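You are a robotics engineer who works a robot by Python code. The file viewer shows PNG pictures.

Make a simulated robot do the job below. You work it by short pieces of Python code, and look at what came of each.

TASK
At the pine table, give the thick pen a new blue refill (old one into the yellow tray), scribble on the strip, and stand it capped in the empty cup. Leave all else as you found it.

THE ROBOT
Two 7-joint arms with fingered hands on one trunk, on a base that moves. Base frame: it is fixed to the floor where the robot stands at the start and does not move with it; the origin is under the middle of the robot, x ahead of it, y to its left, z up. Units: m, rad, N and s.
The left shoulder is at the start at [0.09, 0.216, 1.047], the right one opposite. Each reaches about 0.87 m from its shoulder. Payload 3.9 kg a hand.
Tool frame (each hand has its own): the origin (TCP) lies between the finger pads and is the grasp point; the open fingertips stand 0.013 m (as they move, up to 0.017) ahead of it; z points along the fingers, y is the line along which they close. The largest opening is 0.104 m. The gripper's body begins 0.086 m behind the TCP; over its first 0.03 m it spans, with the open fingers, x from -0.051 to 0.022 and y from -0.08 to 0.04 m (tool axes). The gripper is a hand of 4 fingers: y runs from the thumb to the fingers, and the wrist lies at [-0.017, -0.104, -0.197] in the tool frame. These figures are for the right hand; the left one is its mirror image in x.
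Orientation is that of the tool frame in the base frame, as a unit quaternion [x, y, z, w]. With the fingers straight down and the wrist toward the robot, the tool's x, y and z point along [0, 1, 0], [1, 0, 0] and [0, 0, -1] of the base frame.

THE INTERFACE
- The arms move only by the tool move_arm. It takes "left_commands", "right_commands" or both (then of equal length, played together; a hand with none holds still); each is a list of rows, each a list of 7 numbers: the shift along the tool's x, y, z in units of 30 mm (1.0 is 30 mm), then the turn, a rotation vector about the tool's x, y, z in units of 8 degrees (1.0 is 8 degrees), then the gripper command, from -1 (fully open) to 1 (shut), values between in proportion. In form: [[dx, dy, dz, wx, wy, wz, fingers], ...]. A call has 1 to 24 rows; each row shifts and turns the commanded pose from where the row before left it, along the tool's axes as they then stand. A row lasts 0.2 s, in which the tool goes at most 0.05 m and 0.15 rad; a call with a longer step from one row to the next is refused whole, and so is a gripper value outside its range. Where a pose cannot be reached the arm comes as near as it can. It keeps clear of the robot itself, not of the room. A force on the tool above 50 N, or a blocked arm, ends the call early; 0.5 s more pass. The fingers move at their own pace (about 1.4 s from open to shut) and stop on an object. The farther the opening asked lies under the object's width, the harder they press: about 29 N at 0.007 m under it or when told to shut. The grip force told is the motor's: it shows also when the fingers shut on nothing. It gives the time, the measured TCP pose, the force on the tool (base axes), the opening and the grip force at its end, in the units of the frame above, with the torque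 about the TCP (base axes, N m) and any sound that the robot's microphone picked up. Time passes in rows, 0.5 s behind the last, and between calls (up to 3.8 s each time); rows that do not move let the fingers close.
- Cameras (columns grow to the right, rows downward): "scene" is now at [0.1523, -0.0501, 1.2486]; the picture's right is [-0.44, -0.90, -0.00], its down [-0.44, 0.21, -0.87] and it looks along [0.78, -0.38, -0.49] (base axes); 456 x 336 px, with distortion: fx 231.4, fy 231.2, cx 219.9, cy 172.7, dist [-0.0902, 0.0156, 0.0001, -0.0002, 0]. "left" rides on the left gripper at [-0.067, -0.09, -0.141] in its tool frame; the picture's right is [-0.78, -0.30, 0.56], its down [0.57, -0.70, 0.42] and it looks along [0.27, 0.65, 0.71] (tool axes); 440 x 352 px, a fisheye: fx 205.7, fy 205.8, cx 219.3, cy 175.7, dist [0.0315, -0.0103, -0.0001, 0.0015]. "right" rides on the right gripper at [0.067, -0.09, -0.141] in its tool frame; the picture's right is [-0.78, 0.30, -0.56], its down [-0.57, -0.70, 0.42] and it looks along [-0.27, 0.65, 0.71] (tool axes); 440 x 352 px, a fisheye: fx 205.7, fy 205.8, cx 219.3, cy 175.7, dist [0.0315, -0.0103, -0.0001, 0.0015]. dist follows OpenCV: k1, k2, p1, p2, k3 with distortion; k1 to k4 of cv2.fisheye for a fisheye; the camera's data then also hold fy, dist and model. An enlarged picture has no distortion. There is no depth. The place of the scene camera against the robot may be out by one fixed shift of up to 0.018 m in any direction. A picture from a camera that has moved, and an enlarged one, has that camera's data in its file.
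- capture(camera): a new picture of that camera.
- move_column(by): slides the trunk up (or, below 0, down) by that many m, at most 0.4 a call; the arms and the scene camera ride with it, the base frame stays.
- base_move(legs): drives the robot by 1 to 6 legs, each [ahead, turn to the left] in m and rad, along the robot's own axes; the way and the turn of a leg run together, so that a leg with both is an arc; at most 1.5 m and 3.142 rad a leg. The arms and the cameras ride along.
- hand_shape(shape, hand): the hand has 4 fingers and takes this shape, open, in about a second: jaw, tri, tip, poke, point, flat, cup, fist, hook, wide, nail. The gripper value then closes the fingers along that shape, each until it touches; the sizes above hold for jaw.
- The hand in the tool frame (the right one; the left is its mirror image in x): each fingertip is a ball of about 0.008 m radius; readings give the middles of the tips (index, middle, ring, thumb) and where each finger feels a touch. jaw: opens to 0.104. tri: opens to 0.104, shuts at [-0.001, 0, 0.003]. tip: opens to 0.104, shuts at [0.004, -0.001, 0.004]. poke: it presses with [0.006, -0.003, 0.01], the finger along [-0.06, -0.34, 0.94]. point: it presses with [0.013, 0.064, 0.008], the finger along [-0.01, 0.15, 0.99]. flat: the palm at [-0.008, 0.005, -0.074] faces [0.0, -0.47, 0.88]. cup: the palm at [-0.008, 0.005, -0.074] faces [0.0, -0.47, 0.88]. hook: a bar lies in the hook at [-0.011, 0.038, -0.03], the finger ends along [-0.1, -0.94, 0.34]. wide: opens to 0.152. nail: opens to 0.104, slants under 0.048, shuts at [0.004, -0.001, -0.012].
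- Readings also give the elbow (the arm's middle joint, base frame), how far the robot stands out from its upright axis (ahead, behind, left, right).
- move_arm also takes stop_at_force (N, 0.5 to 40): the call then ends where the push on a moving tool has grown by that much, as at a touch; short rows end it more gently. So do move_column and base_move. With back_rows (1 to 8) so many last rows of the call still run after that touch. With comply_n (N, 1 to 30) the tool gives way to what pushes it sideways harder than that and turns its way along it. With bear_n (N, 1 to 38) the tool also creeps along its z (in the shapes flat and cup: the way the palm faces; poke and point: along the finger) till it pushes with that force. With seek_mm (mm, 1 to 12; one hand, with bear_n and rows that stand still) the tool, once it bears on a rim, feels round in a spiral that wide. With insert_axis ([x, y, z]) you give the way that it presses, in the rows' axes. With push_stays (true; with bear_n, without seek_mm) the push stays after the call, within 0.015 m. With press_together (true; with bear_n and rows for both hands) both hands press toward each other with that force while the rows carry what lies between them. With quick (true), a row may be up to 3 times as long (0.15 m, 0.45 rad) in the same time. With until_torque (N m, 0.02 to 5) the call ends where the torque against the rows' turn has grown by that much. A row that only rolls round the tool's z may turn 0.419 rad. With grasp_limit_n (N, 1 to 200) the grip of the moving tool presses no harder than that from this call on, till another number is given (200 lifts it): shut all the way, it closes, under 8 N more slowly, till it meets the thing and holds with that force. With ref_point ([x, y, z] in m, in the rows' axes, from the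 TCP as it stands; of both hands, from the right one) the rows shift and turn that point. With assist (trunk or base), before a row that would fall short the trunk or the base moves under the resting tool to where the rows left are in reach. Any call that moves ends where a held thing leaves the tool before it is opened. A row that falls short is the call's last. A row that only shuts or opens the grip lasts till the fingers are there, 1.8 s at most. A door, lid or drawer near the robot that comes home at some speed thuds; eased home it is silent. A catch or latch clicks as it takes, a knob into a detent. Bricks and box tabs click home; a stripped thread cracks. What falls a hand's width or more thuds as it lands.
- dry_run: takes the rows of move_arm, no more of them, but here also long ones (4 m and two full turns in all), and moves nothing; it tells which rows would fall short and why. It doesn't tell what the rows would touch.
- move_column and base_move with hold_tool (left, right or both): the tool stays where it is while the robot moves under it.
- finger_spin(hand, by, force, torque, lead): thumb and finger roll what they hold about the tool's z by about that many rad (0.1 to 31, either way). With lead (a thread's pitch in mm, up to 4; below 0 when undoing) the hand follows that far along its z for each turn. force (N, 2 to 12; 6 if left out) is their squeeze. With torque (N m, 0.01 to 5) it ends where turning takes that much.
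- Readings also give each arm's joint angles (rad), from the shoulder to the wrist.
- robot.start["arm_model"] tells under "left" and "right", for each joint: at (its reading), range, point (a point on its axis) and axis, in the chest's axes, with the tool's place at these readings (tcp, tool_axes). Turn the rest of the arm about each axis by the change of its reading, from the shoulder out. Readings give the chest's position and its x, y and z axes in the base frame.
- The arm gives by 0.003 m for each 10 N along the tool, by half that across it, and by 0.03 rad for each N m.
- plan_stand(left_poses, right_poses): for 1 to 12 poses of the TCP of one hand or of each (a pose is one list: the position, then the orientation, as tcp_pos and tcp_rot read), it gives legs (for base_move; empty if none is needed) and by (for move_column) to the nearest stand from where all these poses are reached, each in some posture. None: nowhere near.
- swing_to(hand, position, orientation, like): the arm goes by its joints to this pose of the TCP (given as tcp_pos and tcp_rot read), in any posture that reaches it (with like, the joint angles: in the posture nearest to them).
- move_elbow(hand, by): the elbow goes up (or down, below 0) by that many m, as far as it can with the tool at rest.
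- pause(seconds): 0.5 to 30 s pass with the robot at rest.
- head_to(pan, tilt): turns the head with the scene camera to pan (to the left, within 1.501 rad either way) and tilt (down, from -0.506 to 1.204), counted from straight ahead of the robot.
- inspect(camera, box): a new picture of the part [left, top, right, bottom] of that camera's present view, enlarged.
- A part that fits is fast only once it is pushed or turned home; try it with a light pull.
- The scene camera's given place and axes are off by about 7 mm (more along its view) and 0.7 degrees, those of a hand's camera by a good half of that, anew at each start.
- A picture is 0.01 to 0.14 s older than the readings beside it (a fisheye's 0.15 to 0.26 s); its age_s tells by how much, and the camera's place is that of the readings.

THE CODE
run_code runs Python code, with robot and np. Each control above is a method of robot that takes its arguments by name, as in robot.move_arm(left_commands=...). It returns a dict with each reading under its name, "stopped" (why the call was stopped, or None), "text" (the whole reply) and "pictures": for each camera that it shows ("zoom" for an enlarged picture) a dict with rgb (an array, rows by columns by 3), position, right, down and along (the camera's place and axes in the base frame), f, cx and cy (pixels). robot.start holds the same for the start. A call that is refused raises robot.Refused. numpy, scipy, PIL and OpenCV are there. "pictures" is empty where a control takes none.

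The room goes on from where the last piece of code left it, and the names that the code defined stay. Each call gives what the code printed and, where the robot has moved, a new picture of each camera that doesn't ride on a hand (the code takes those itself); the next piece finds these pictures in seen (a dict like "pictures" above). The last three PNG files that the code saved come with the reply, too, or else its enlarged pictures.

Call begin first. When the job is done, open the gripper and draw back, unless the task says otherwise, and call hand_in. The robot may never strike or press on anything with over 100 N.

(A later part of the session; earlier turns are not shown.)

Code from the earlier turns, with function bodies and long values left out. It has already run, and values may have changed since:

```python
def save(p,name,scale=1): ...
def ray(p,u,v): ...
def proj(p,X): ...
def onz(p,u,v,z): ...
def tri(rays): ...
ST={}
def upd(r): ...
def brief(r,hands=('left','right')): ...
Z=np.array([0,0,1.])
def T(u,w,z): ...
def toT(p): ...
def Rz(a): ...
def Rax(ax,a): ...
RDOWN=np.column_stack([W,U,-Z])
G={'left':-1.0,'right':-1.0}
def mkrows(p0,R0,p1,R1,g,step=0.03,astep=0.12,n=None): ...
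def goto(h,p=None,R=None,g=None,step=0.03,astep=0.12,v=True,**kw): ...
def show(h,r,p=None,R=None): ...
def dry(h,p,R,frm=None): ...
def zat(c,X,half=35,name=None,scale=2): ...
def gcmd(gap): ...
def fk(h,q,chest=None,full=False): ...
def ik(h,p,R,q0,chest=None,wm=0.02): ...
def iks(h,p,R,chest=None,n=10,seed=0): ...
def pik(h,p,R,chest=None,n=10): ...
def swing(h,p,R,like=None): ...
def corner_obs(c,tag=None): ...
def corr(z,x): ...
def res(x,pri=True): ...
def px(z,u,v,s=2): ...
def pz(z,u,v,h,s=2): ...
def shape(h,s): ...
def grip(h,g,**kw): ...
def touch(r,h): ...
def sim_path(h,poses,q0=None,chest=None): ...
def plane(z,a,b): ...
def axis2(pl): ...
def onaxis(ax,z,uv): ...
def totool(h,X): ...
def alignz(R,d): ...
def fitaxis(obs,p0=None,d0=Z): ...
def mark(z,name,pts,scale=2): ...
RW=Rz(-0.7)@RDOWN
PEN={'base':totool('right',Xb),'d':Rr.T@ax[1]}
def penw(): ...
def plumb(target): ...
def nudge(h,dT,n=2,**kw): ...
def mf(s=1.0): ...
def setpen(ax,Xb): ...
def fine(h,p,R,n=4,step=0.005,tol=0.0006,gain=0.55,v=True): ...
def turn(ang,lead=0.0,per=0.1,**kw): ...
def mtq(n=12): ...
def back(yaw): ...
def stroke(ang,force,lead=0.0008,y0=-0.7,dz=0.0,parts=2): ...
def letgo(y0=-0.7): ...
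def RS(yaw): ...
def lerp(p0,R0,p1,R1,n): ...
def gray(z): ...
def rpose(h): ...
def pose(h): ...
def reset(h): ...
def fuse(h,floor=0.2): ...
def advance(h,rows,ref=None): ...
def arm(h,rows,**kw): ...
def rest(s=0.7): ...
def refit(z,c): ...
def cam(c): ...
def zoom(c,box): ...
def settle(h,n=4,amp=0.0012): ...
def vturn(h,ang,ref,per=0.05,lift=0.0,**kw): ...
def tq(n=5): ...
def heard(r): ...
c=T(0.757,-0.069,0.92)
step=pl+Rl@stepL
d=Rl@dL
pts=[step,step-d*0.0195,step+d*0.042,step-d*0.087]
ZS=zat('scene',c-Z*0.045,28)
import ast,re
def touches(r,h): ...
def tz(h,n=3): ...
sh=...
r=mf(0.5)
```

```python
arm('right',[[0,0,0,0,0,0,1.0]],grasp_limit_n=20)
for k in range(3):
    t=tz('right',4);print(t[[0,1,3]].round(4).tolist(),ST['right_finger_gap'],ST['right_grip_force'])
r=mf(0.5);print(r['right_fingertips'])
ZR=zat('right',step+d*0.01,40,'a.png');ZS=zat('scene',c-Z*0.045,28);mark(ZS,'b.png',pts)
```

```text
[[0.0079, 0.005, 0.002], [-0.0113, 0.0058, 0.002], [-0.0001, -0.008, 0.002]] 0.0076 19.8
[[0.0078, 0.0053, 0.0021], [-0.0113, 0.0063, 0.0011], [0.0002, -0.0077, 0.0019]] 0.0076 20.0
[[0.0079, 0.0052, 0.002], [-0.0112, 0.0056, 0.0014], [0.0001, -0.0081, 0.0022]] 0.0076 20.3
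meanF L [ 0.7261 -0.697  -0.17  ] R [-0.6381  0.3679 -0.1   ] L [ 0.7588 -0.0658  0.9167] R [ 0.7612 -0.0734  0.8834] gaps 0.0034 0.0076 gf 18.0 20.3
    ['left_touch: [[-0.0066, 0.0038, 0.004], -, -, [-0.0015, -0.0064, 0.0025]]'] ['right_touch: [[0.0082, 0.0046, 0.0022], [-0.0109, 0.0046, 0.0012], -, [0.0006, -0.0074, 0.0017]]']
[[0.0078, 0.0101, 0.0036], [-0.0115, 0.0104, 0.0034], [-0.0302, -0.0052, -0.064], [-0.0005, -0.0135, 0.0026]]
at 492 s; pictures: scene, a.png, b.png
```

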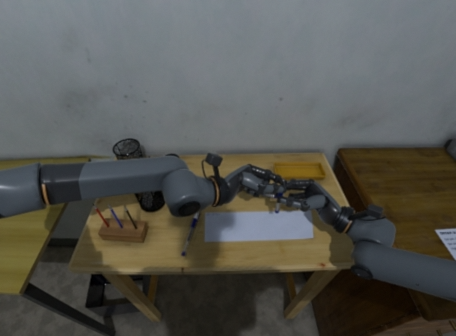

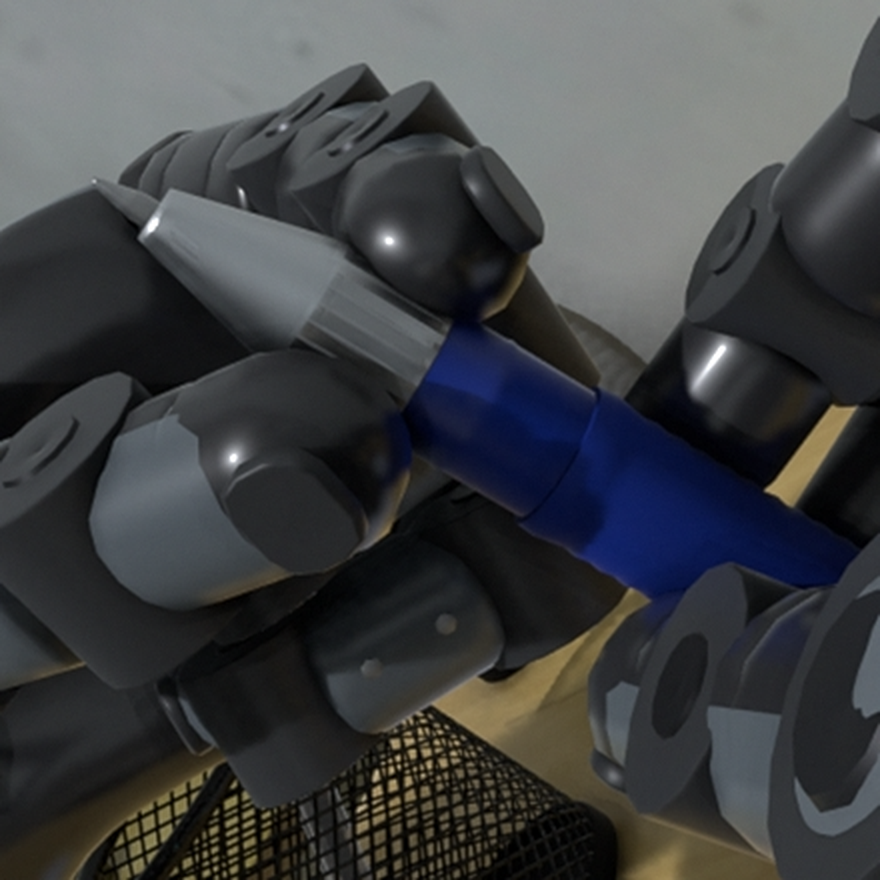

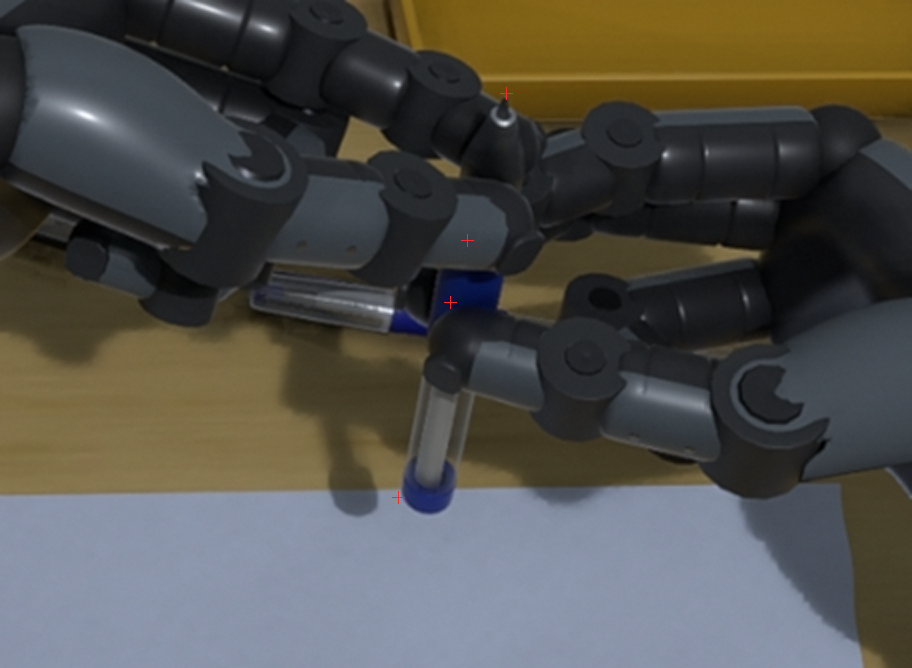

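```python
SIDE=np.array([-0.004,-0.0015,0.0032])
dpen=T(0,0.04,1);dpen/=np.linalg.norm(dpen)
def aturn(h,ang,ref,axis,per=0.05,lift=0.0,**kw):
    n=int(np.ceil(abs(ang)/per));up=pose(h)[1].T@axis
    row=[*map(float,up*lift/n/0.03),*map(float,up*ang/n/np.radians(8)),G[h]]
    return arm(h,[row]*n,ref_point=[float(x) for x in ref],**kw)
def gripok(r):
    tl=touches(r,'left');tr=touches(r,'right')
    P=[tl[0],tl[3],tr[0],tr[1],tr[3]]
    if any(p is None for p in P): return False
    return -0.0005<(tl[0][2]+tl[3][2])/2<0.0065 and -0.0005<(tr[0][2]+tr[1][2])/4+tr[3][2]/2<0.0065
ims=[zat('right',c,20)['rgb']]
for k in range(5):
    r=aturn('left',0.18,SIDE,dpen,per=0.06);heard(r);r=tq(3)
    ims.append(zat('right',c,20)['rgb'])
    if not gripok(r): break
while len(ims)<6: ims.append(ims[0]*0)
save(np.vstack([np.hstack(ims[:3]),np.hstack(ims[3:])]),'a.png')
```

```text
tq 0.018 F [ 0.4278 -0.989   0.41  ] L gap 0.0034 gf 17.7 R gap 0.0069 gf 19.6 ['left_touch: [[-0.0056, 0.0036, 0.0037], -, -, [-0.0022, -0.0057, 0.0026]]'] ['right_touch: [[0.0075, 0.0055, 0.001], [-0.0104, 0.0049, 0.0011], -, [0.0001, -0.0064, 0.001]]']
tq 0.052 F [ 0.6241 -0.2409  0.7167] L gap 0.0034 gf 17.9 R gap 0.0067 gf 19.6 ['left_touch: [[-0.0059, 0.0036, 0.0045], -, -, [-0.0019, -0.0061, 0.0032]]'] ['right_touch: [[0.0086, 0.0055, 0.0019], [-0.0114, 0.0059, 0.0011], -, [-0.0003, -0.0058, 0.0011]]']
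tq 0.082 F [ 0.0874 -0.0623  0.5317] L gap 0.0036 gf 18.1 R gap 0.0062 gf 19.7 ['left_touch: [[-0.0058, 0.0041, 0.003], -, -, [-0.0024, -0.0061, 0.0029]]'] ['right_touch: [[0.0074, 0.0063, 0.0031], [-0.0109, 0.0055, 0.0009], -, [0.0002, -0.0055, 0.0009]]']
tq 0.080 F [ 0.4415 -0.0714  0.3183] L gap 0.0036 gf 18.0 R gap 0.0062 gf 20.0 ['left_touch: [[-0.0063, 0.0034, 0.0035], -, -, [-0.003, -0.0064, 0.0032]]'] ['right_touch: [[0.008, 0.0061, 0.0036], [-0.0107, 0.0067, 0.0015], -, [0.0, -0.0059, 0.002]]']
tq 0.072 F [-0.1578 -0.4087  0.2383] L gap 0.0036 gf 18.0 R gap 0.0063 gf 19.9 ['left_touch: [[-0.006, 0.0044, 0.0026], -, -, [-0.0025, -0.0071, 0.0032]]'] ['right_touch: [[0.0076, 0.0069, 0.0026], [-0.0105, 0.0065, 0.0018], -, [-0.0007, -0.0057, 0.0013]]']
at 504 s; pictures: scene, a.png
```

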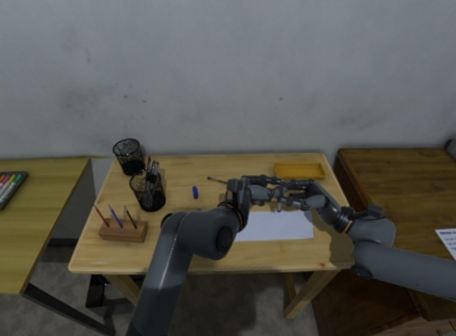

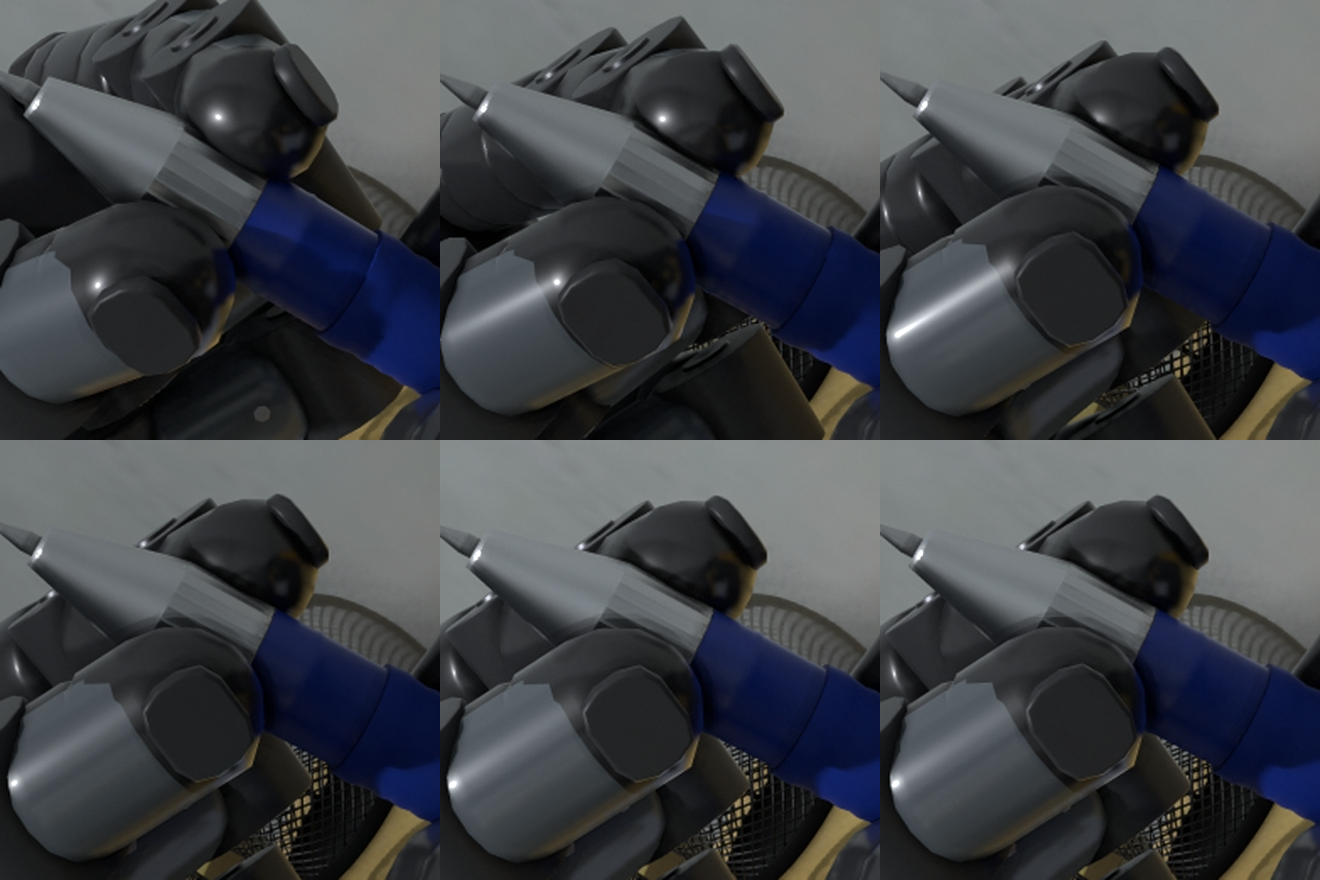

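```python
print(ST['left_joint angles'],ST['right_joint angles'])
pl,Rl=pose('left');print(toT(Rl[:,2]),toT(rpose('left')[1][:,2]))
up=Rl.T@dpen
print(robot.dry_run(left_commands=[[0,0,0,*map(float,up*0.06/np.radians(8)),1.0]]*3)['text'])
up=pose('right')[1].T@dpen
print(robot.dry_run(right_commands=[[0,0,0,*map(float,-up*0.06/np.radians(8)),1.0]]*12)['text'])
```

```text
[-0.093, -0.108, -0.415, 2.044, -2.854, 0.841, -1.819] [0.347, 1.372, -1.082, 2.039, 0.887, 0.553, 1.679]
[ 0.2574 -0.9506 -0.1736] [ 0.2591 -0.9501 -0.1738]
left hand would fall short: row 1, 2, 3 (row 1: joint 5 at its end (1 is at the shoulder); short by 0.0 m and 0.052 rad; another posture of the arm reaches the last pose; with assist the robot looks for a place from which the rows are in reach)
left fingertips at the last pose, as now bent (base frame): [[0.709, -0.303, 0.921], [0.685, -0.243, 0.918], [0.676, -0.235, 0.902], [0.688, -0.304, 0.921]]
every row is in reach
right fingertips at the last pose, as now bent (base frame): [[0.707, -0.315, 0.892], [0.708, -0.315, 0.873], [0.642, -0.337, 0.853], [0.695, -0.298, 0.884]]
at 504 s; pictures: scene
```

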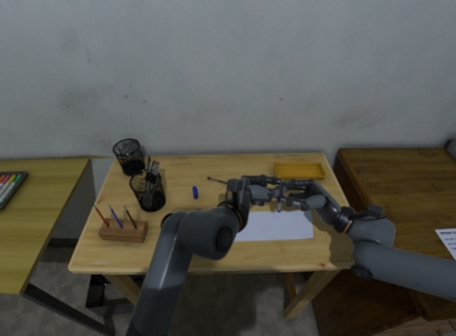

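```python
RREF=np.array([0.0,0.0,0.0015])
ims=[zat('left',c,20)['rgb']]
for k in range(5):
    r=aturn('right',-0.14,RREF,dpen,per=0.05);heard(r);r=tq(3)
    ims.append(zat('left',c,20)['rgb'])
    if not gripok(r): break
while len(ims)<6: ims.append(ims[0]*0)
save(np.vstack([np.hstack(ims[:3]),np.hstack(ims[3:])]),'a.png')
```

```text
tq 0.000 F [ 0.6457 -0.8623  0.0583] L gap 0.0037 gf 17.7 R gap 0.0067 gf 20.3 ['left_touch: [[-0.0059, 0.0034, 0.0035], -, -, [-0.0018, -0.0067, 0.0034]]'] ['right_touch: [[0.009, 0.0057, 0.0007], [-0.0116, 0.0048, 0.0016], -, [-0.0001, -0.0069, -0.0002]]']
tq 0.010 F [ 0.1207 -1.2172  0.1917] L gap 0.0037 gf 17.8 R gap 0.0061 gf 19.8 ['left_touch: [[-0.0061, 0.0035, 0.0038], -, -, [-0.0023, -0.0068, 0.0032]]'] ['right_touch: [[0.008, 0.0054, 0.0008], [-0.0114, 0.0043, 0.0007], -, [0.0001, -0.0067, 0.0007]]']
tq 0.010 F [-0.0141 -0.8369  0.1667] L gap 0.0036 gf 18.3 R gap 0.006 gf 20.2 ['left_touch: [[-0.0055, 0.0032, 0.004], -, -, [-0.0022, -0.0068, 0.0032]]'] ['right_touch: [[0.0076, 0.0048, 0.0013], [-0.0114, 0.0062, 0.0019], -, [0.0, -0.0064, 0.0002]]']
tq 0.012 F [ 0.0769 -0.6083  0.01  ] L gap 0.0036 gf 17.8 R gap 0.0071 gf 20.4 ['left_touch: [[-0.0061, 0.0026, 0.003], -, -, [-0.0019, -0.0072, 0.0032]]'] ['right_touch: [[0.0088, 0.0053, 0.0015], [-0.0109, 0.0051, 0.0003], -, [-0.0008, -0.0068, 0.0003]]']
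tq -0.005 F [-0.0984 -0.5295 -0.34  ] L gap 0.0037 gf 18.2 R gap 0.0071 gf 20.1 ['left_touch: [[-0.0053, 0.0034, 0.0047], -, -, [-0.0021, -0.0063, 0.0034]]'] ['right_touch: [[0.0081, 0.005, 0.0007], [-0.011, 0.0046, 0.0006], -, [0.0008, -0.0078, 0.0007]]']
at 516 s; pictures: scene, a.png
```

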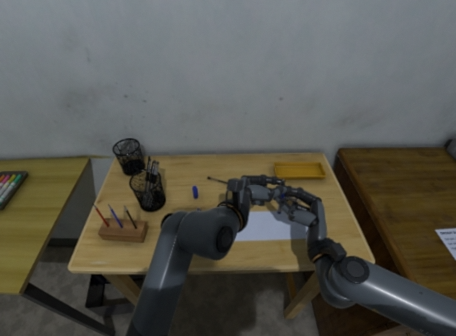

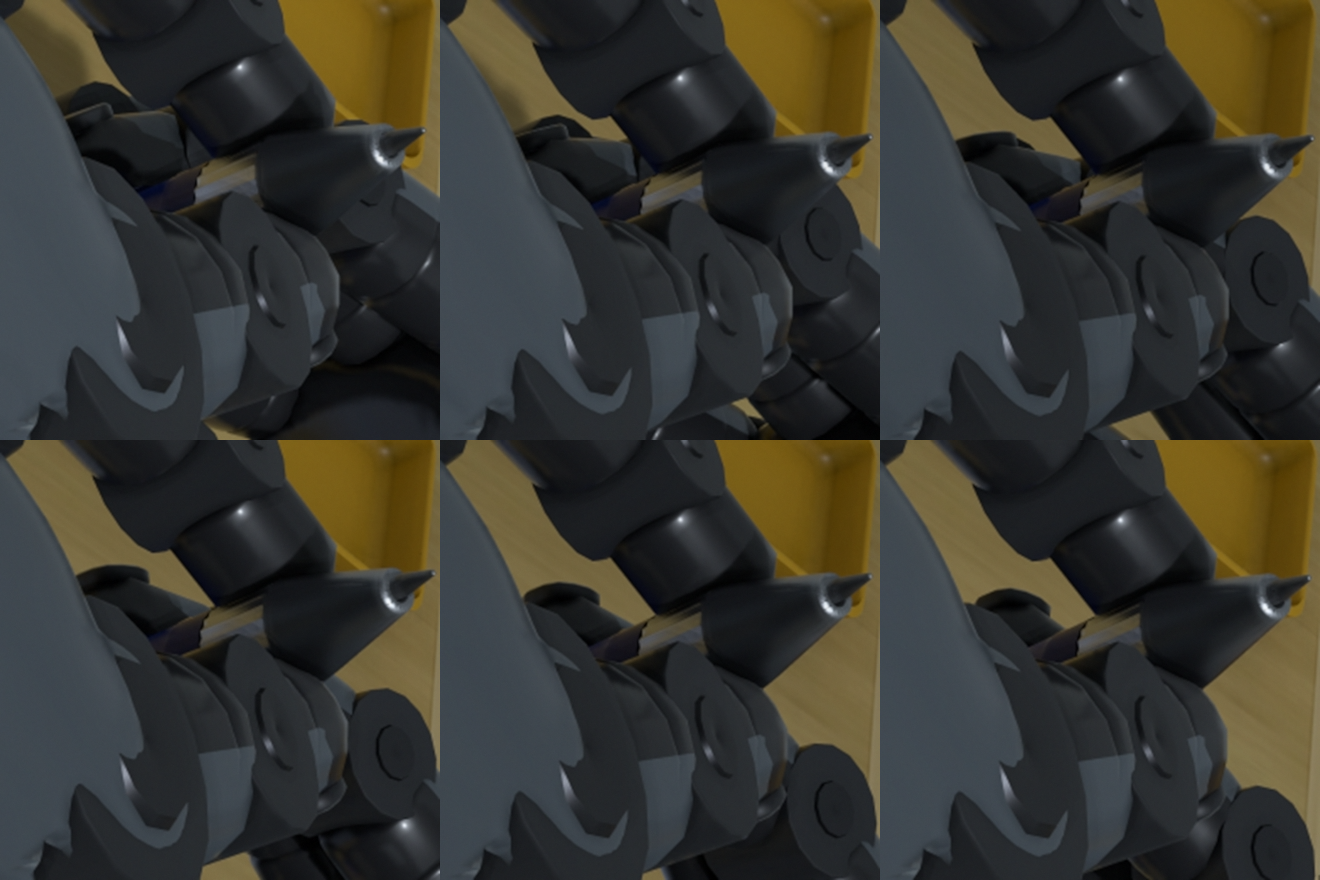

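```python
arm('right',[[0,0,0,0,0,0,1.0]]*2,grasp_limit_n=7)
arm('right',[[0,0,0,0,0,0,gcmd(g)] for g in np.linspace(0.008,0.028,5)])
aturn('right',0.7,RREF,dpen,per=0.07)
aturn('left',-0.4,SIDE,Z,per=0.05)
r=mf(1.0);print(ST['left_joint angles'])
settle('right',2,0.001)
ZR=zat('right',step,50);ZS=zat('scene',c-Z*0.045,28);mark(ZR,'a.png',pts);mark(ZS,'b.png',pts)
```

```text
meanF L [-0.0159 -0.079  -0.22  ] R [ 0.009  -0.2498  0.13  ] L [ 0.7587 -0.0652  0.9179] R [ 0.7609 -0.073   0.8835] gaps 0.0041 0.0277 gf 17.8 0.0
    ['left_touch: [[-0.0062, 0.0022, 0.0044], -, -, [-0.0017, -0.0083, 0.0032]]'] []
[0.274, 0.286, -0.454, 1.796, -2.126, 0.794, -2.021]
at 526 s; pictures: scene, a.png, b.png
```

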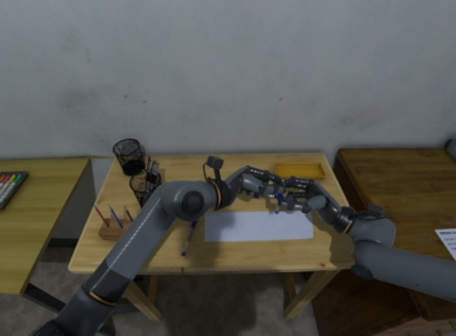

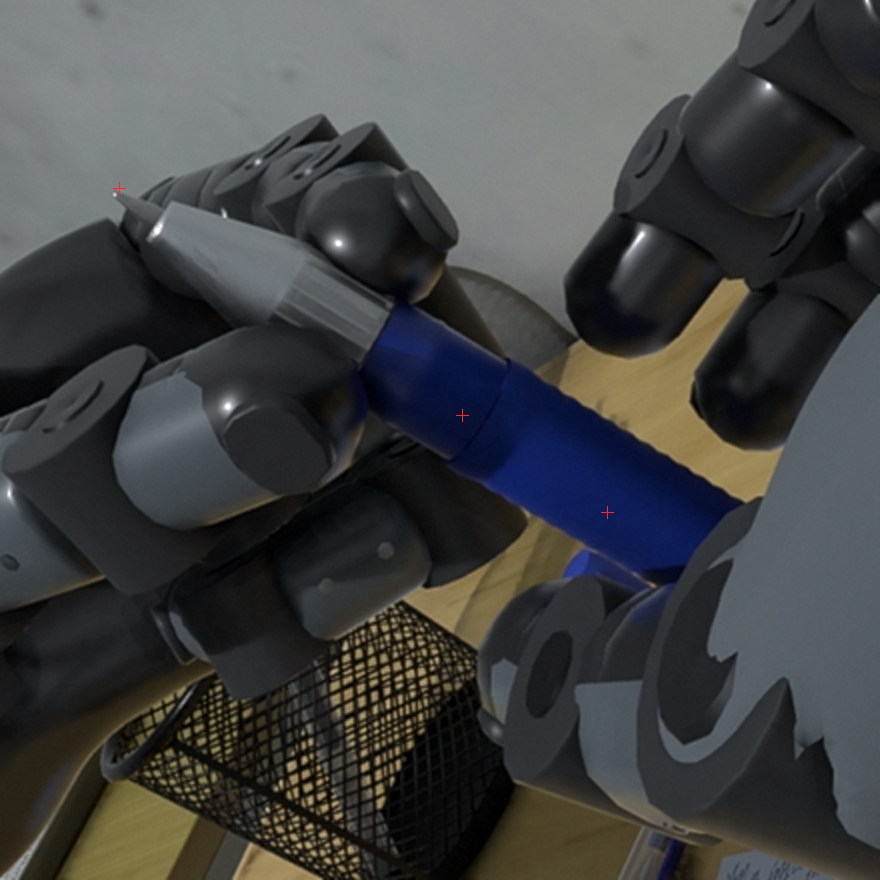

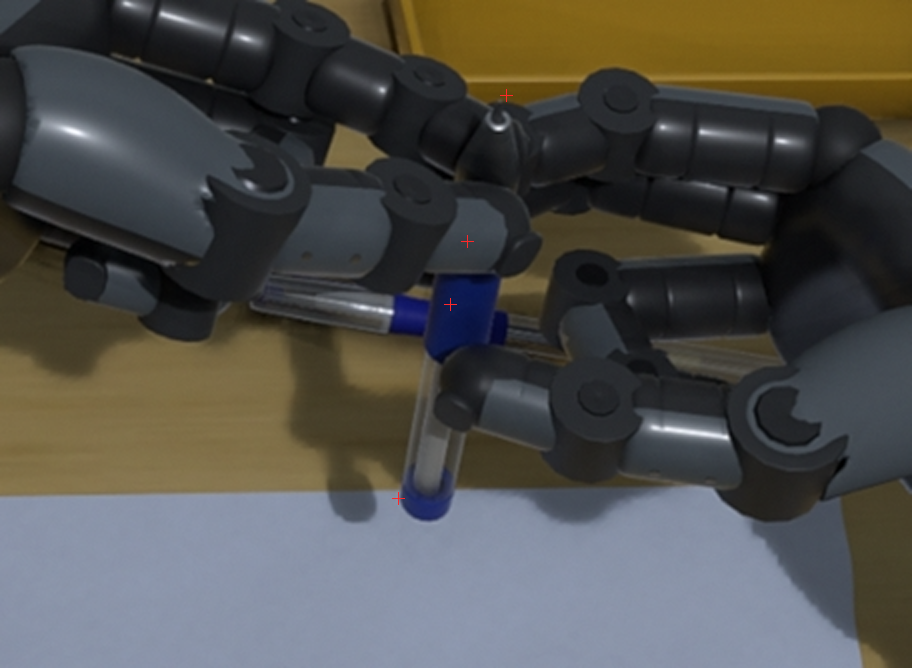

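```python
def regrip(sh,lo=0.0031,hi=0.0046,n=8):
    for k in range(n):
        arm('right',[[0,0,0,0,0,0,gcmd(g)] for g in np.linspace(0.010,0.020,3)])
        p,R=pose('right');nudge('right',toT(R[:,2]*sh),n=1);rest(0.6)
        arm('right',[[0,0,0,0,0,0,1.0]],grasp_limit_n=7)
        t=tz('right');zm=(t[0,2]+t[1,2])/4+t[3,2]/2;print(k,sh,t[[0,1,3]].round(4).tolist(),round(zm,4))
        if lo<zm<hi: return True
        sh=float(np.clip((zm-(lo+hi)/2)*0.25,-0.0008,0.0008));sh=np.sign(sh)*max(abs(sh),0.0003)
regrip(-0.0014)
arm('right',[[0,0,0,0,0,0,1.0]],grasp_limit_n=16)
for k in range(2):
    t=tz('right',4);print(t[[0,1,3]].round(4).tolist(),ST['right_finger_gap'],ST['right_grip_force'])
r=mf(0.5);print(r['right_fingertips'])
```

```text
0 -0.0014 [[0.0078, 0.004, 0.0038], [-0.0107, 0.0042, 0.0033], [-0.0001, -0.008, 0.004]] 0.0038
[[0.007, 0.0051, 0.0041], [-0.0113, 0.0056, 0.0031], [-0.0012, -0.0082, 0.0041]] 0.0065 16.0
[[0.0079, 0.0044, 0.0041], [-0.0109, 0.0051, 0.0042], [-0.0002, -0.008, 0.0041]] 0.0063 15.3
meanF L [ 0.1742  0.1736 -0.34  ] R [-0.1671  0.2817 -0.11  ] L [ 0.7587 -0.0652  0.9179] R [ 0.7605 -0.0747  0.8838] gaps 0.0041 0.0063 gf 17.7 16.4
    ['left_touch: [[-0.0066, 0.0033, 0.0042], -, -, [-0.0017, -0.007, 0.0014]]'] ['right_touch: [[0.0079, 0.0042, 0.0043], [-0.0103, 0.0054, 0.0039], -, [-0.0008, -0.008, 0.004]]']
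[[0.0082, 0.0096, 0.0037], [-0.0117, 0.009, 0.0043], [-0.0298, -0.0049, -0.065], [0.0, -0.0145, 0.0025]]
at 537 s; pictures: scene
```

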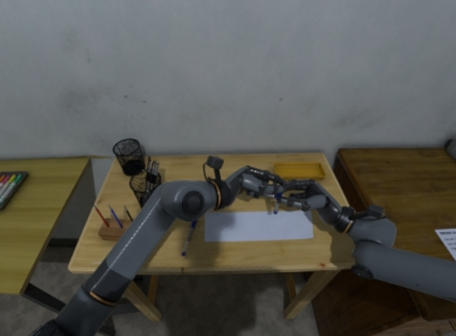

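```python
arm('left',[[0,0,0,0,0,0,1.0]]*2,grasp_limit_n=7)
arm('left',[[0,0,0,0,0,0,gcmd(g)] for g in np.linspace(0.006,0.028,6)]);r=mf(0.5)
pl,Rl=pose('left');goto('left',pl-Rl[:,2]*0.05,Rl,step=0.012,v=False)
goto('left',T(0.76,0.01,0.99),Rl,step=0.03)
r=upd(robot.move_elbow(hand='left',by=0.15));print(r['left_joint angles'],toT(np.array(r['left_elbow'])),r['stopped']);reset('left')
dry('left',T(0.757,-0.05,1.0),RW);
```

```text
meanF L [-0.3287  0.1018 -0.04  ] R [ 0.1648  0.2337 -0.13  ] L [ 0.7587 -0.0652  0.9179] R [ 0.7605 -0.0747  0.8838] gaps 0.0294 0.0062 gf 0.0 15.3
    [] ['right_touch: [[0.008, 0.0048, 0.004], [-0.0104, 0.0043, 0.0039], -, [0.0002, -0.0078, 0.0043]]']
left T=[0.76 0.01 0.99] F=[ 0.5679 -0.7599  0.5   ] tq=[-0.0538  0.0033  0.01  ] gap=0.0296 gf=0.0 err=[-0.  0.  0.]mm 0.000rad stopped: None
    ["left joints allow a turn about the tool's z of: [0.524, -5.585]"]
[0.712, 1.047, -0.834, 1.967, -1.639, 0.387, -1.703] [0.5066 0.5072 1.0233] None
every row is in reach
left fingertips at the last pose, as now bent (base frame): [[0.707, -0.308, 0.996], [0.711, -0.277, 1.046], [0.726, -0.264, 1.054], [0.692, -0.266, 0.997]]
at 545 s; pictures: scene
```

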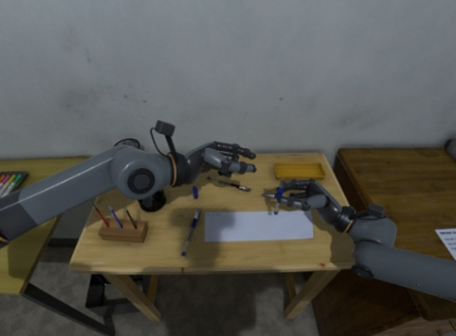

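```python
goto('left',T(0.757,-0.05,1.0),RW,astep=0.13);shape('left','tri');arm('left',[[0,0,0,0,0,0,gcmd(0.028)]])
goto('left',T(0.757,-0.073,0.972),RW,step=0.01);settle('left',4);r=mf(0.6);print(r['left_joint angles'])
c=T(0.757,-0.069,0.92)
ZR=zat('right',c,36,'a.png');ZL=zat('left',c-Z*0.035,45,'b.png')
```

```text
left T=[ 0.757 -0.05   1.   ] F=[-0.4741  0.1589  0.1   ] tq=[ 0.    0.   -0.04] gap=0.0296 gf=0.1 err=[0. 0. 0.]mm 0.000rad stopped: None
    ["left joints allow a turn about the tool's z of: [0.349, -2.269]"]
left tri [[-0.0125, 0.0586, 0.0031], [0.0114, 0.0534, 0.0037], [0.0301, -0.0064, -0.0544], [-0.0005, -0.0585, 0.0006]] 0.0948
left T=[ 0.757 -0.073  0.972] F=[-0.1578  0.1584  0.1   ] tq=[-0.0348 -0.0221 -0.01  ] gap=0.026 gf=0.0 err=[-0. -0. -0.]mm 0.000rad stopped: None
    ["left joints allow a turn about the tool's z of: [0.349, -2.094]"]
meanF L [-0.0791 -0.0473  0.07  ] R [-0.1174 -0.2496  0.09  ] L [ 0.7579 -0.0729  0.9721] R [ 0.7605 -0.0747  0.884 ] gaps 0.026 0.0062 gf 0.1 15.9
    [] ['right_touch: [[0.008, 0.0042, 0.0028], [-0.0114, 0.0043, 0.0029], -, [-0.0004, -0.0078, 0.0028]]']
[1.531, 0.62, -1.168, 1.641, -1.908, 1.157, -2.445]
at 556 s; pictures: scene, a.png, b.png
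```

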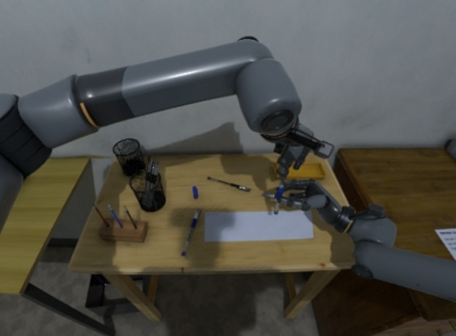

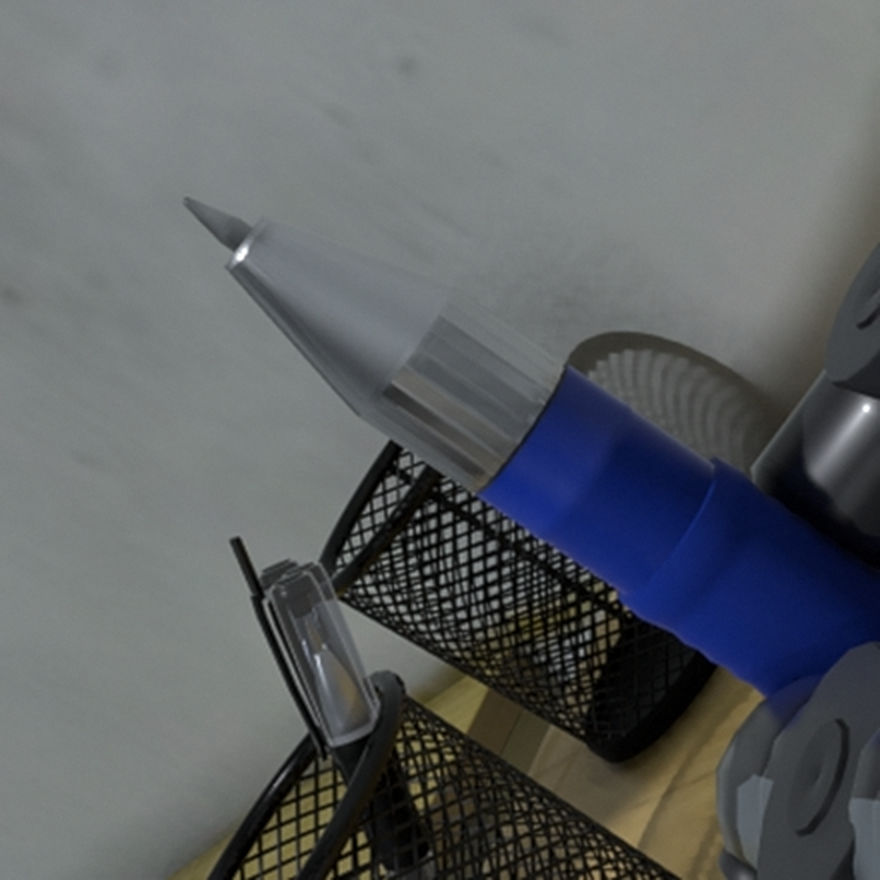

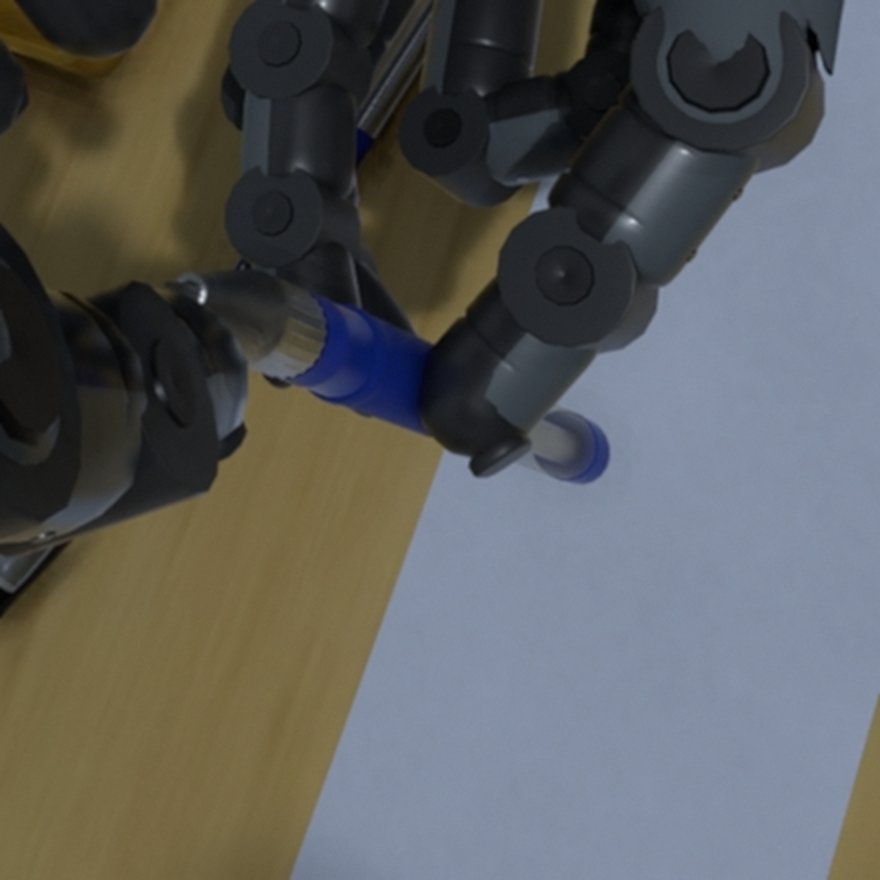

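```python
ax=fitaxis([(ZR,(185,200),1),(ZR,(522.5,429.5),1),(ZR,(666.5,529),1),(ZL,(190,291),1),(ZL,(297,337),1),(ZL,(574,447),1)],p0=c)
setpen(ax,onaxis(ax,ZR,(522.5,429.5)))
WB=T(0.757,-0.069,0.915)
PRW,RRW=plumb(WB);goto('right',PRW,RRW,step=0.004,astep=0.02);rest(0.5)
b,d=penw();TRI=np.array([0.0016,0.0002,0.003])
def stroke(ang,force,lead=0.001,y0=-0.7,dz=0.0065,v=True):
    R=Rz(y0)@RDOWN;b,d=penw()
    goto('left',b+Z*dz-R@TRI,R,step=0.008,astep=0.14,v=False)
    r=arm('left',[[0,0,0,0,0,0,1.0]],grasp_limit_n=force);r=rest(0.6)
    F=lambda r:np.round(toT(np.array(r['left_mean force'])-np.array(r['right_mean force']))/2,2)
    s=f"closed gap {r['left_finger_gap']} gf {r['left_grip_force']} F {F(r)} ";t0=touch(r,'left')
    r=turn(ang,lead,per=0.12);heard(r)
    if 'out of reach' in r['text']: s+=' REACH '
    s+=f"| tq {(r['left_torque'][2]-r['right_torque'][2])/2:.3f} "
    r=rest(0.6);s+=f"gap {r['left_finger_gap']} gf {r['left_grip_force']} F {F(r)} Rgap {r['right_finger_gap']} {r['right_grip_force']}"
    print(s)
    if v: print('    ',t0,touch(r,'left'),touch(r,'right'))
    return r
def letgo(y0=-0.7):
    arm('left',[[0,0,0,0,0,0,gcmd(0.022)]]);back(y0)
goto('left',b+Z*0.04-RW@TRI,RW,step=0.01,v=False)
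for k in range(2):
    stroke(1.45,7);letgo()
rest()
ZR=zat('right',b+Z*0.008,30,'a.png');ZL=zat('left',b,35,'b.png')
```

```text
axis [ 0.7596 -0.0691  0.92  ] [0.0287 0.0291 0.9992] res mm [ 0.01 -0.04  0.03 -0.14  0.18 -0.04]
PEN {'base': array([ 0.0318, -0.0011,  0.0055]), 'd': array([0.9991, 0.0289, 0.0309])} at x=0: [ 0.     -0.002   0.0046]
right T=[ 0.759  -0.0736  0.883 ] F=[-0.7914 -0.473  -0.5   ] tq=[-0.019  -0.0063 -0.02  ] gap=0.0051 gf=16.1 err=[-0. -0.  0.]mm 0.000rad stopped: None
    ["right joints allow a turn about the tool's z of: [0.873, -2.269]", 'right_touch: [[0.0079, 0.0048, 0.0027], [-0.0106, 0.0052, 0.004], -, [-0.0008, -0.0081, 0.0045]]']
closed gap 0.0005 gf 4.8 F [-0.26  0.16  0.2 ] | tq -0.005 gap 0.0 gf 4.9 F [-0.33 -0.28 -0.5 ] Rgap 0.0047 15.9
     ['left_touch: [[-0.0017, 0.0034, 0.0033], [0.0071, 0.0046, 0.0036], -, [0.0018, -0.0049, 0.0026]]'] ['left_touch: [[-0.0022, 0.0042, 0.0047], [0.0067, 0.005, 0.0044], -, [0.0016, -0.005, 0.0034]]'] ['right_touch: [[0.007, 0.0055, 0.0039], [-0.0111, 0.0056, 0.0032], -, [-0.0007, -0.008, 0.0041]]']
closed gap 0.0023 gf 6.4 F [-1.28 -0.28 -0.11] | tq 0.010 gap 0.0024 gf 7.2 F [ 0.23 -0.37  0.04] Rgap 0.0065 16.1
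     ['left_touch: [[-0.0031, 0.0043, 0.0039], [0.0061, 0.0061, 0.0034], -, [0.0015, -0.004, 0.0031]]'] ['left_touch: [[-0.0032, 0.0041, 0.004], [0.0069, 0.0054, 0.0035], -, [0.0006, -0.0042, 0.0038]]'] ['right_touch: [[0.0083, 0.0045, 0.0041], [-0.0114, 0.0041, 0.0011], -, [0.0, -0.0084, 0.0023]]']
at 581 s; pictures: scene, a.png, b.png
```

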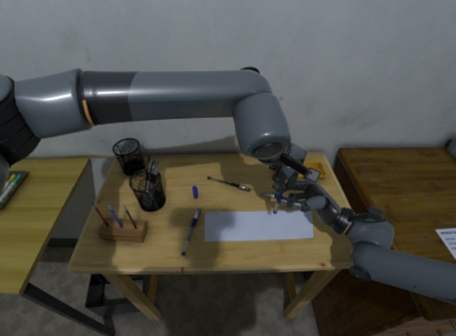

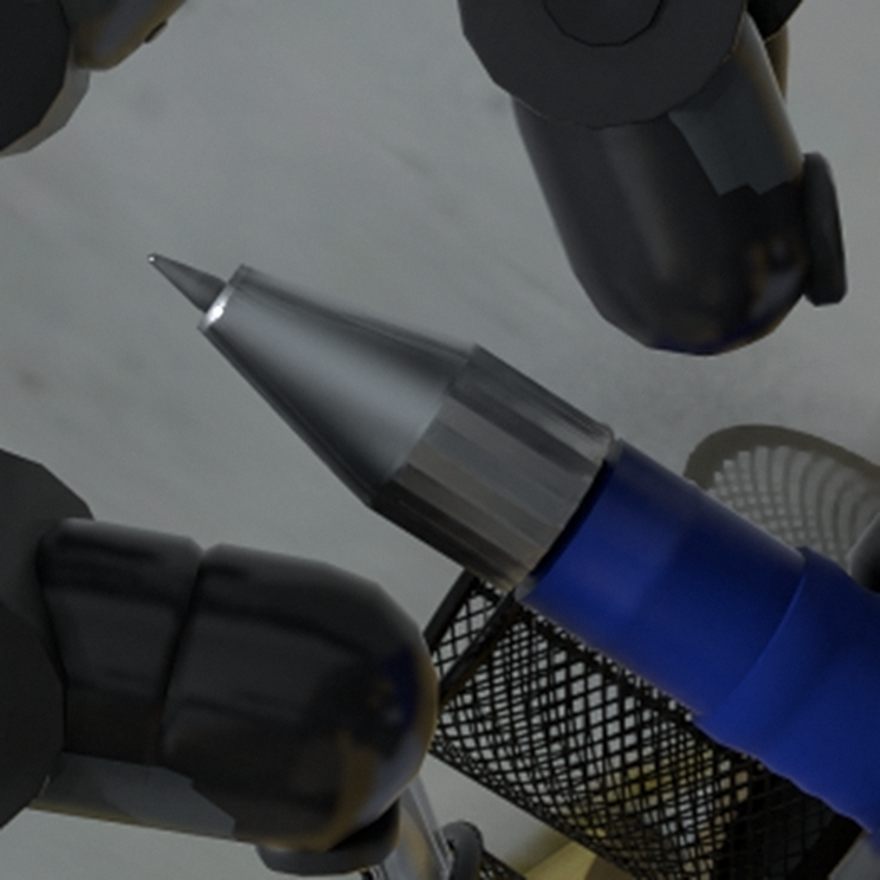

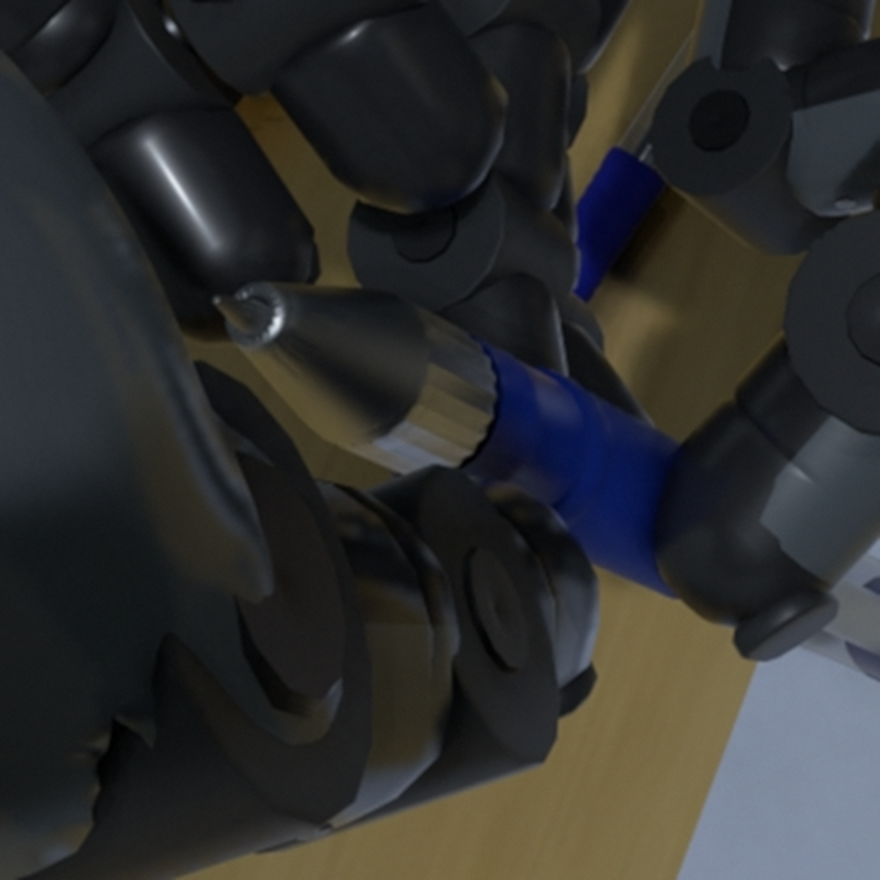

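```python
def FF(r): return toT(np.array(r['left_mean force'])-np.array(r['right_mean force']))/2
TURNED=3.7
def stroke2(ang,force,dz,lead=0.0015,y0=-0.7):
    R=Rz(y0)@RDOWN;b,d=penw()
    goto('left',b+Z*dz-R@TRI,R,step=0.008,astep=0.14,v=False)
    r=arm('left',[[0,0,0,0,0,0,1.0]],grasp_limit_n=force);r=rest(0.8);F0=FF(r);t0=touch(r,'left')
    mv=np.clip(F0[:2]/0.7,-0.002,0.002)/1000*1000*0.001/0.001
    mv=np.clip(F0[:2]/0.7*0.001,-0.002,0.002)
    if np.linalg.norm(mv)>0.0005:
        nudge('left',(mv[0],mv[1],0),n=1);PEN['base']=PEN['base']+pose('right')[1].T@T(mv[0],mv[1],0)*0.8
    r=turn(ang,lead,per=0.12);heard(r);s=' REACH ' if 'out of reach' in r['text'] else ''
    t=(r['left_torque'][2]-r['right_torque'][2])/2
    r=rest(0.8);print(f"F0 {F0.round(2)} F1 {FF(r).round(2)} tq {t:.3f} gap {r['left_finger_gap']} gf {r['left_grip_force']} R {r['right_finger_gap']} {r['right_grip_force']}",s);print('    ',touch(r,'left'),touch(r,'right'))
    return r
def pulltest(h=0.002):
    r=nudge('left',(0,0,h),n=2);heard(r);r=rest(0.8);F=FF(r);print('   pull',F.round(2));return F[2]
free=False
for k in range(4):
    stroke2(1.45,7,0.0065+TURNED/6.283*0.0015);TURNED+=1.45
    if pulltest()>-0.6: free=True;break
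    nudge('left',(0,0,-0.002),n=1);letgo()
print(free,TURNED);rest()
ZR=zat('right',b+Z*0.008,30,'a.png');ZL=zat('left',b,35,'b.png')
```

```text
F0 [-0.62 -0.04  0.11] F1 [ 0.23 -0.41 -0.14] tq -0.015 gap 0.0014 gf 7.0 R 0.0059 15.9 
     ['left_touch: [[-0.0031, 0.0048, 0.0045], [0.007, 0.0045, 0.0021], -, [-0.0004, -0.004, 0.0035]]'] ['right_touch: [[0.0082, 0.0057, 0.0032], [-0.0115, 0.0047, 0.0021], -, [-0.0002, -0.0072, 0.0041]]']
   pull [ 0.21 -0.33 -2.34]
F0 [-0.34  0.67 -0.14] F1 [ 0.64 -0.73 -0.42] tq -0.015 gap 0.0032 gf 5.2 R 0.0069 15.8 
     ['left_touch: [[-0.0025, 0.005, 0.004], [0.0074, 0.0066, 0.0028], -, [0.003, -0.0033, 0.0037]]'] ['right_touch: [[0.0082, 0.0048, 0.0048], [-0.0107, 0.0052, 0.0031], -, [-0.0013, -0.0072, 0.0038]]']
   pull [ 0.9  -0.86 -2.12]
F0 [-1.08  0.17  0.26] F1 [ 0.57 -0.67 -0.06] tq -0.005 gap 0.0 gf 6.6 R 0.0069 15.7 
     ['left_touch: [[-0.003, 0.0067, 0.0051], [0.007, 0.007, 0.0041], -, [0.0011, -0.0023, 0.0031]]'] ['right_touch: [[0.0078, 0.0053, 0.0043], [-0.0116, 0.0031, 0.0038], -, [0.0003, -0.0081, 0.0035]]']
   pull [ 0.47 -0.62 -1.9 ]
F0 [0.38 0.06 0.02] F1 [0.88 0.23 0.04] tq -0.030 gap 0.0034 gf 5.1 R 0.0061 16.2 
     ['left_touch: [[-0.0014, 0.0041, 0.0039], [0.0064, 0.0054, 0.0047], -, [-0.0002, -0.0041, 0.0027]]'] ['right_touch: [[0.0084, 0.0042, 0.0038], [-0.0112, 0.0035, 0.0017], -, [-0.0012, -0.0078, 0.0033]]']
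   pull [ 1.03 -0.05 -0.6 ]
True 9.5
at 629 s; pictures: scene, a.png, b.png
```

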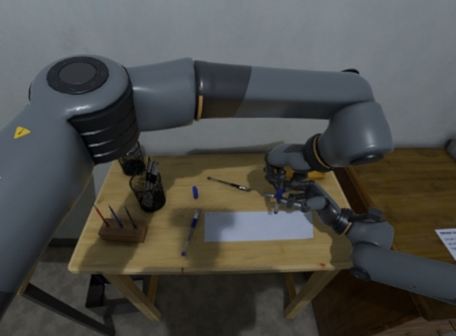

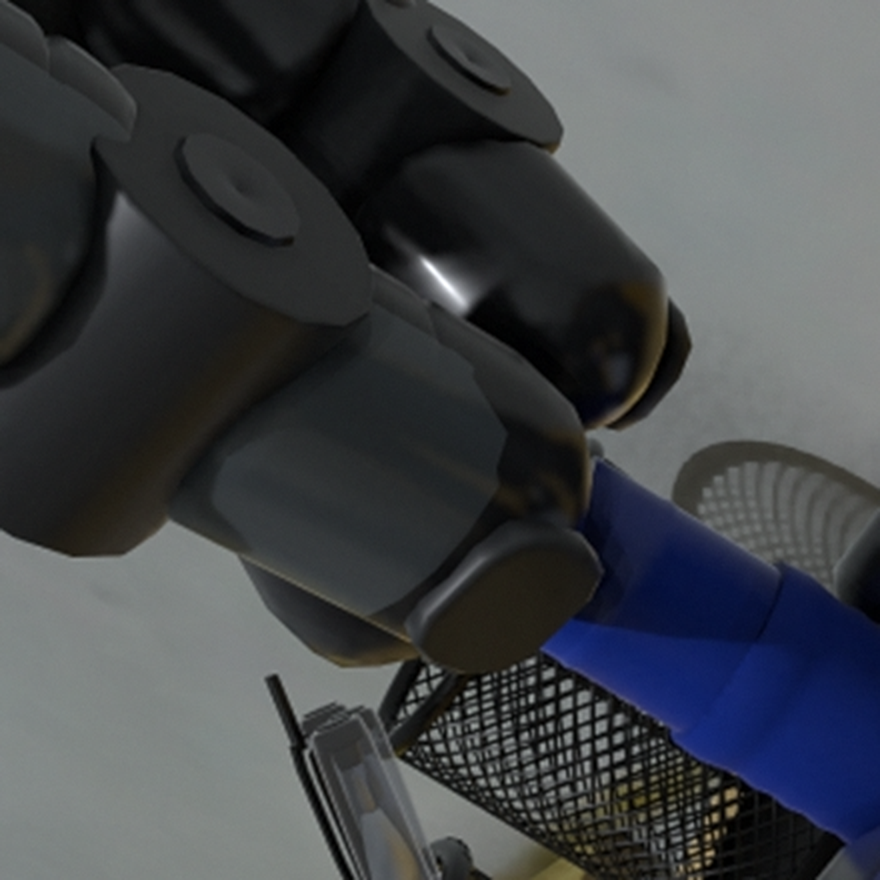

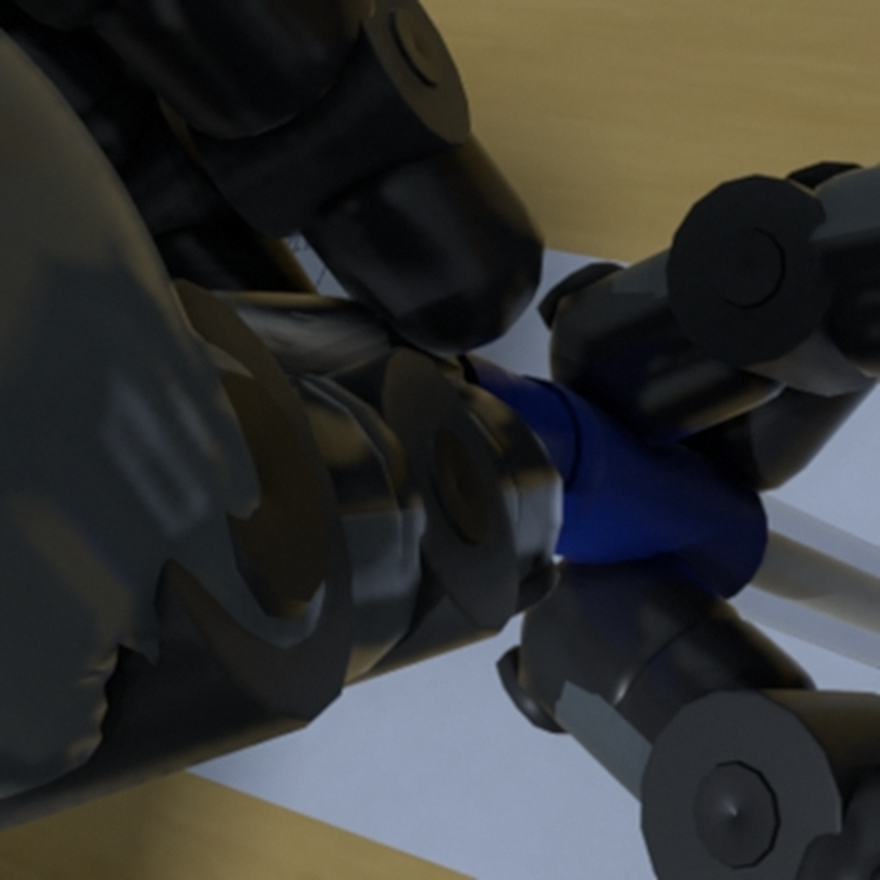

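```python
nudge('left',(0.0008,0,0),n=1)
f=pulltest(0.002)
if f>-0.9: f=pulltest(0.003)
r=mf(0.5)
ZR=zat('right',b+Z*0.008,30,'a.png');ZL=zat('left',b,35,'b.png')
```

```text
pull [ 0.73 -0.02 -2.47]
meanF L [ 0.6928  0.1348 -3.    ] R [-0.1353  0.4082  2.8   ] L [ 0.7569 -0.0692  0.9299] R [ 0.7589 -0.0734  0.8826] gaps 0.0018 0.0061 gf 7.0 16.5
    ['left_touch: [[-0.0022, 0.0041, 0.0032], [0.0065, 0.0048, 0.0034], -, [0.0007, -0.0036, 0.0032]]'] ['right_touch: [[0.008, 0.0041, 0.0042], [-0.011, 0.0033, 0.0026], -, [0.0, -0.0083, 0.0034]]']
at 632 s; pictures: scene, a.png, b.png
```

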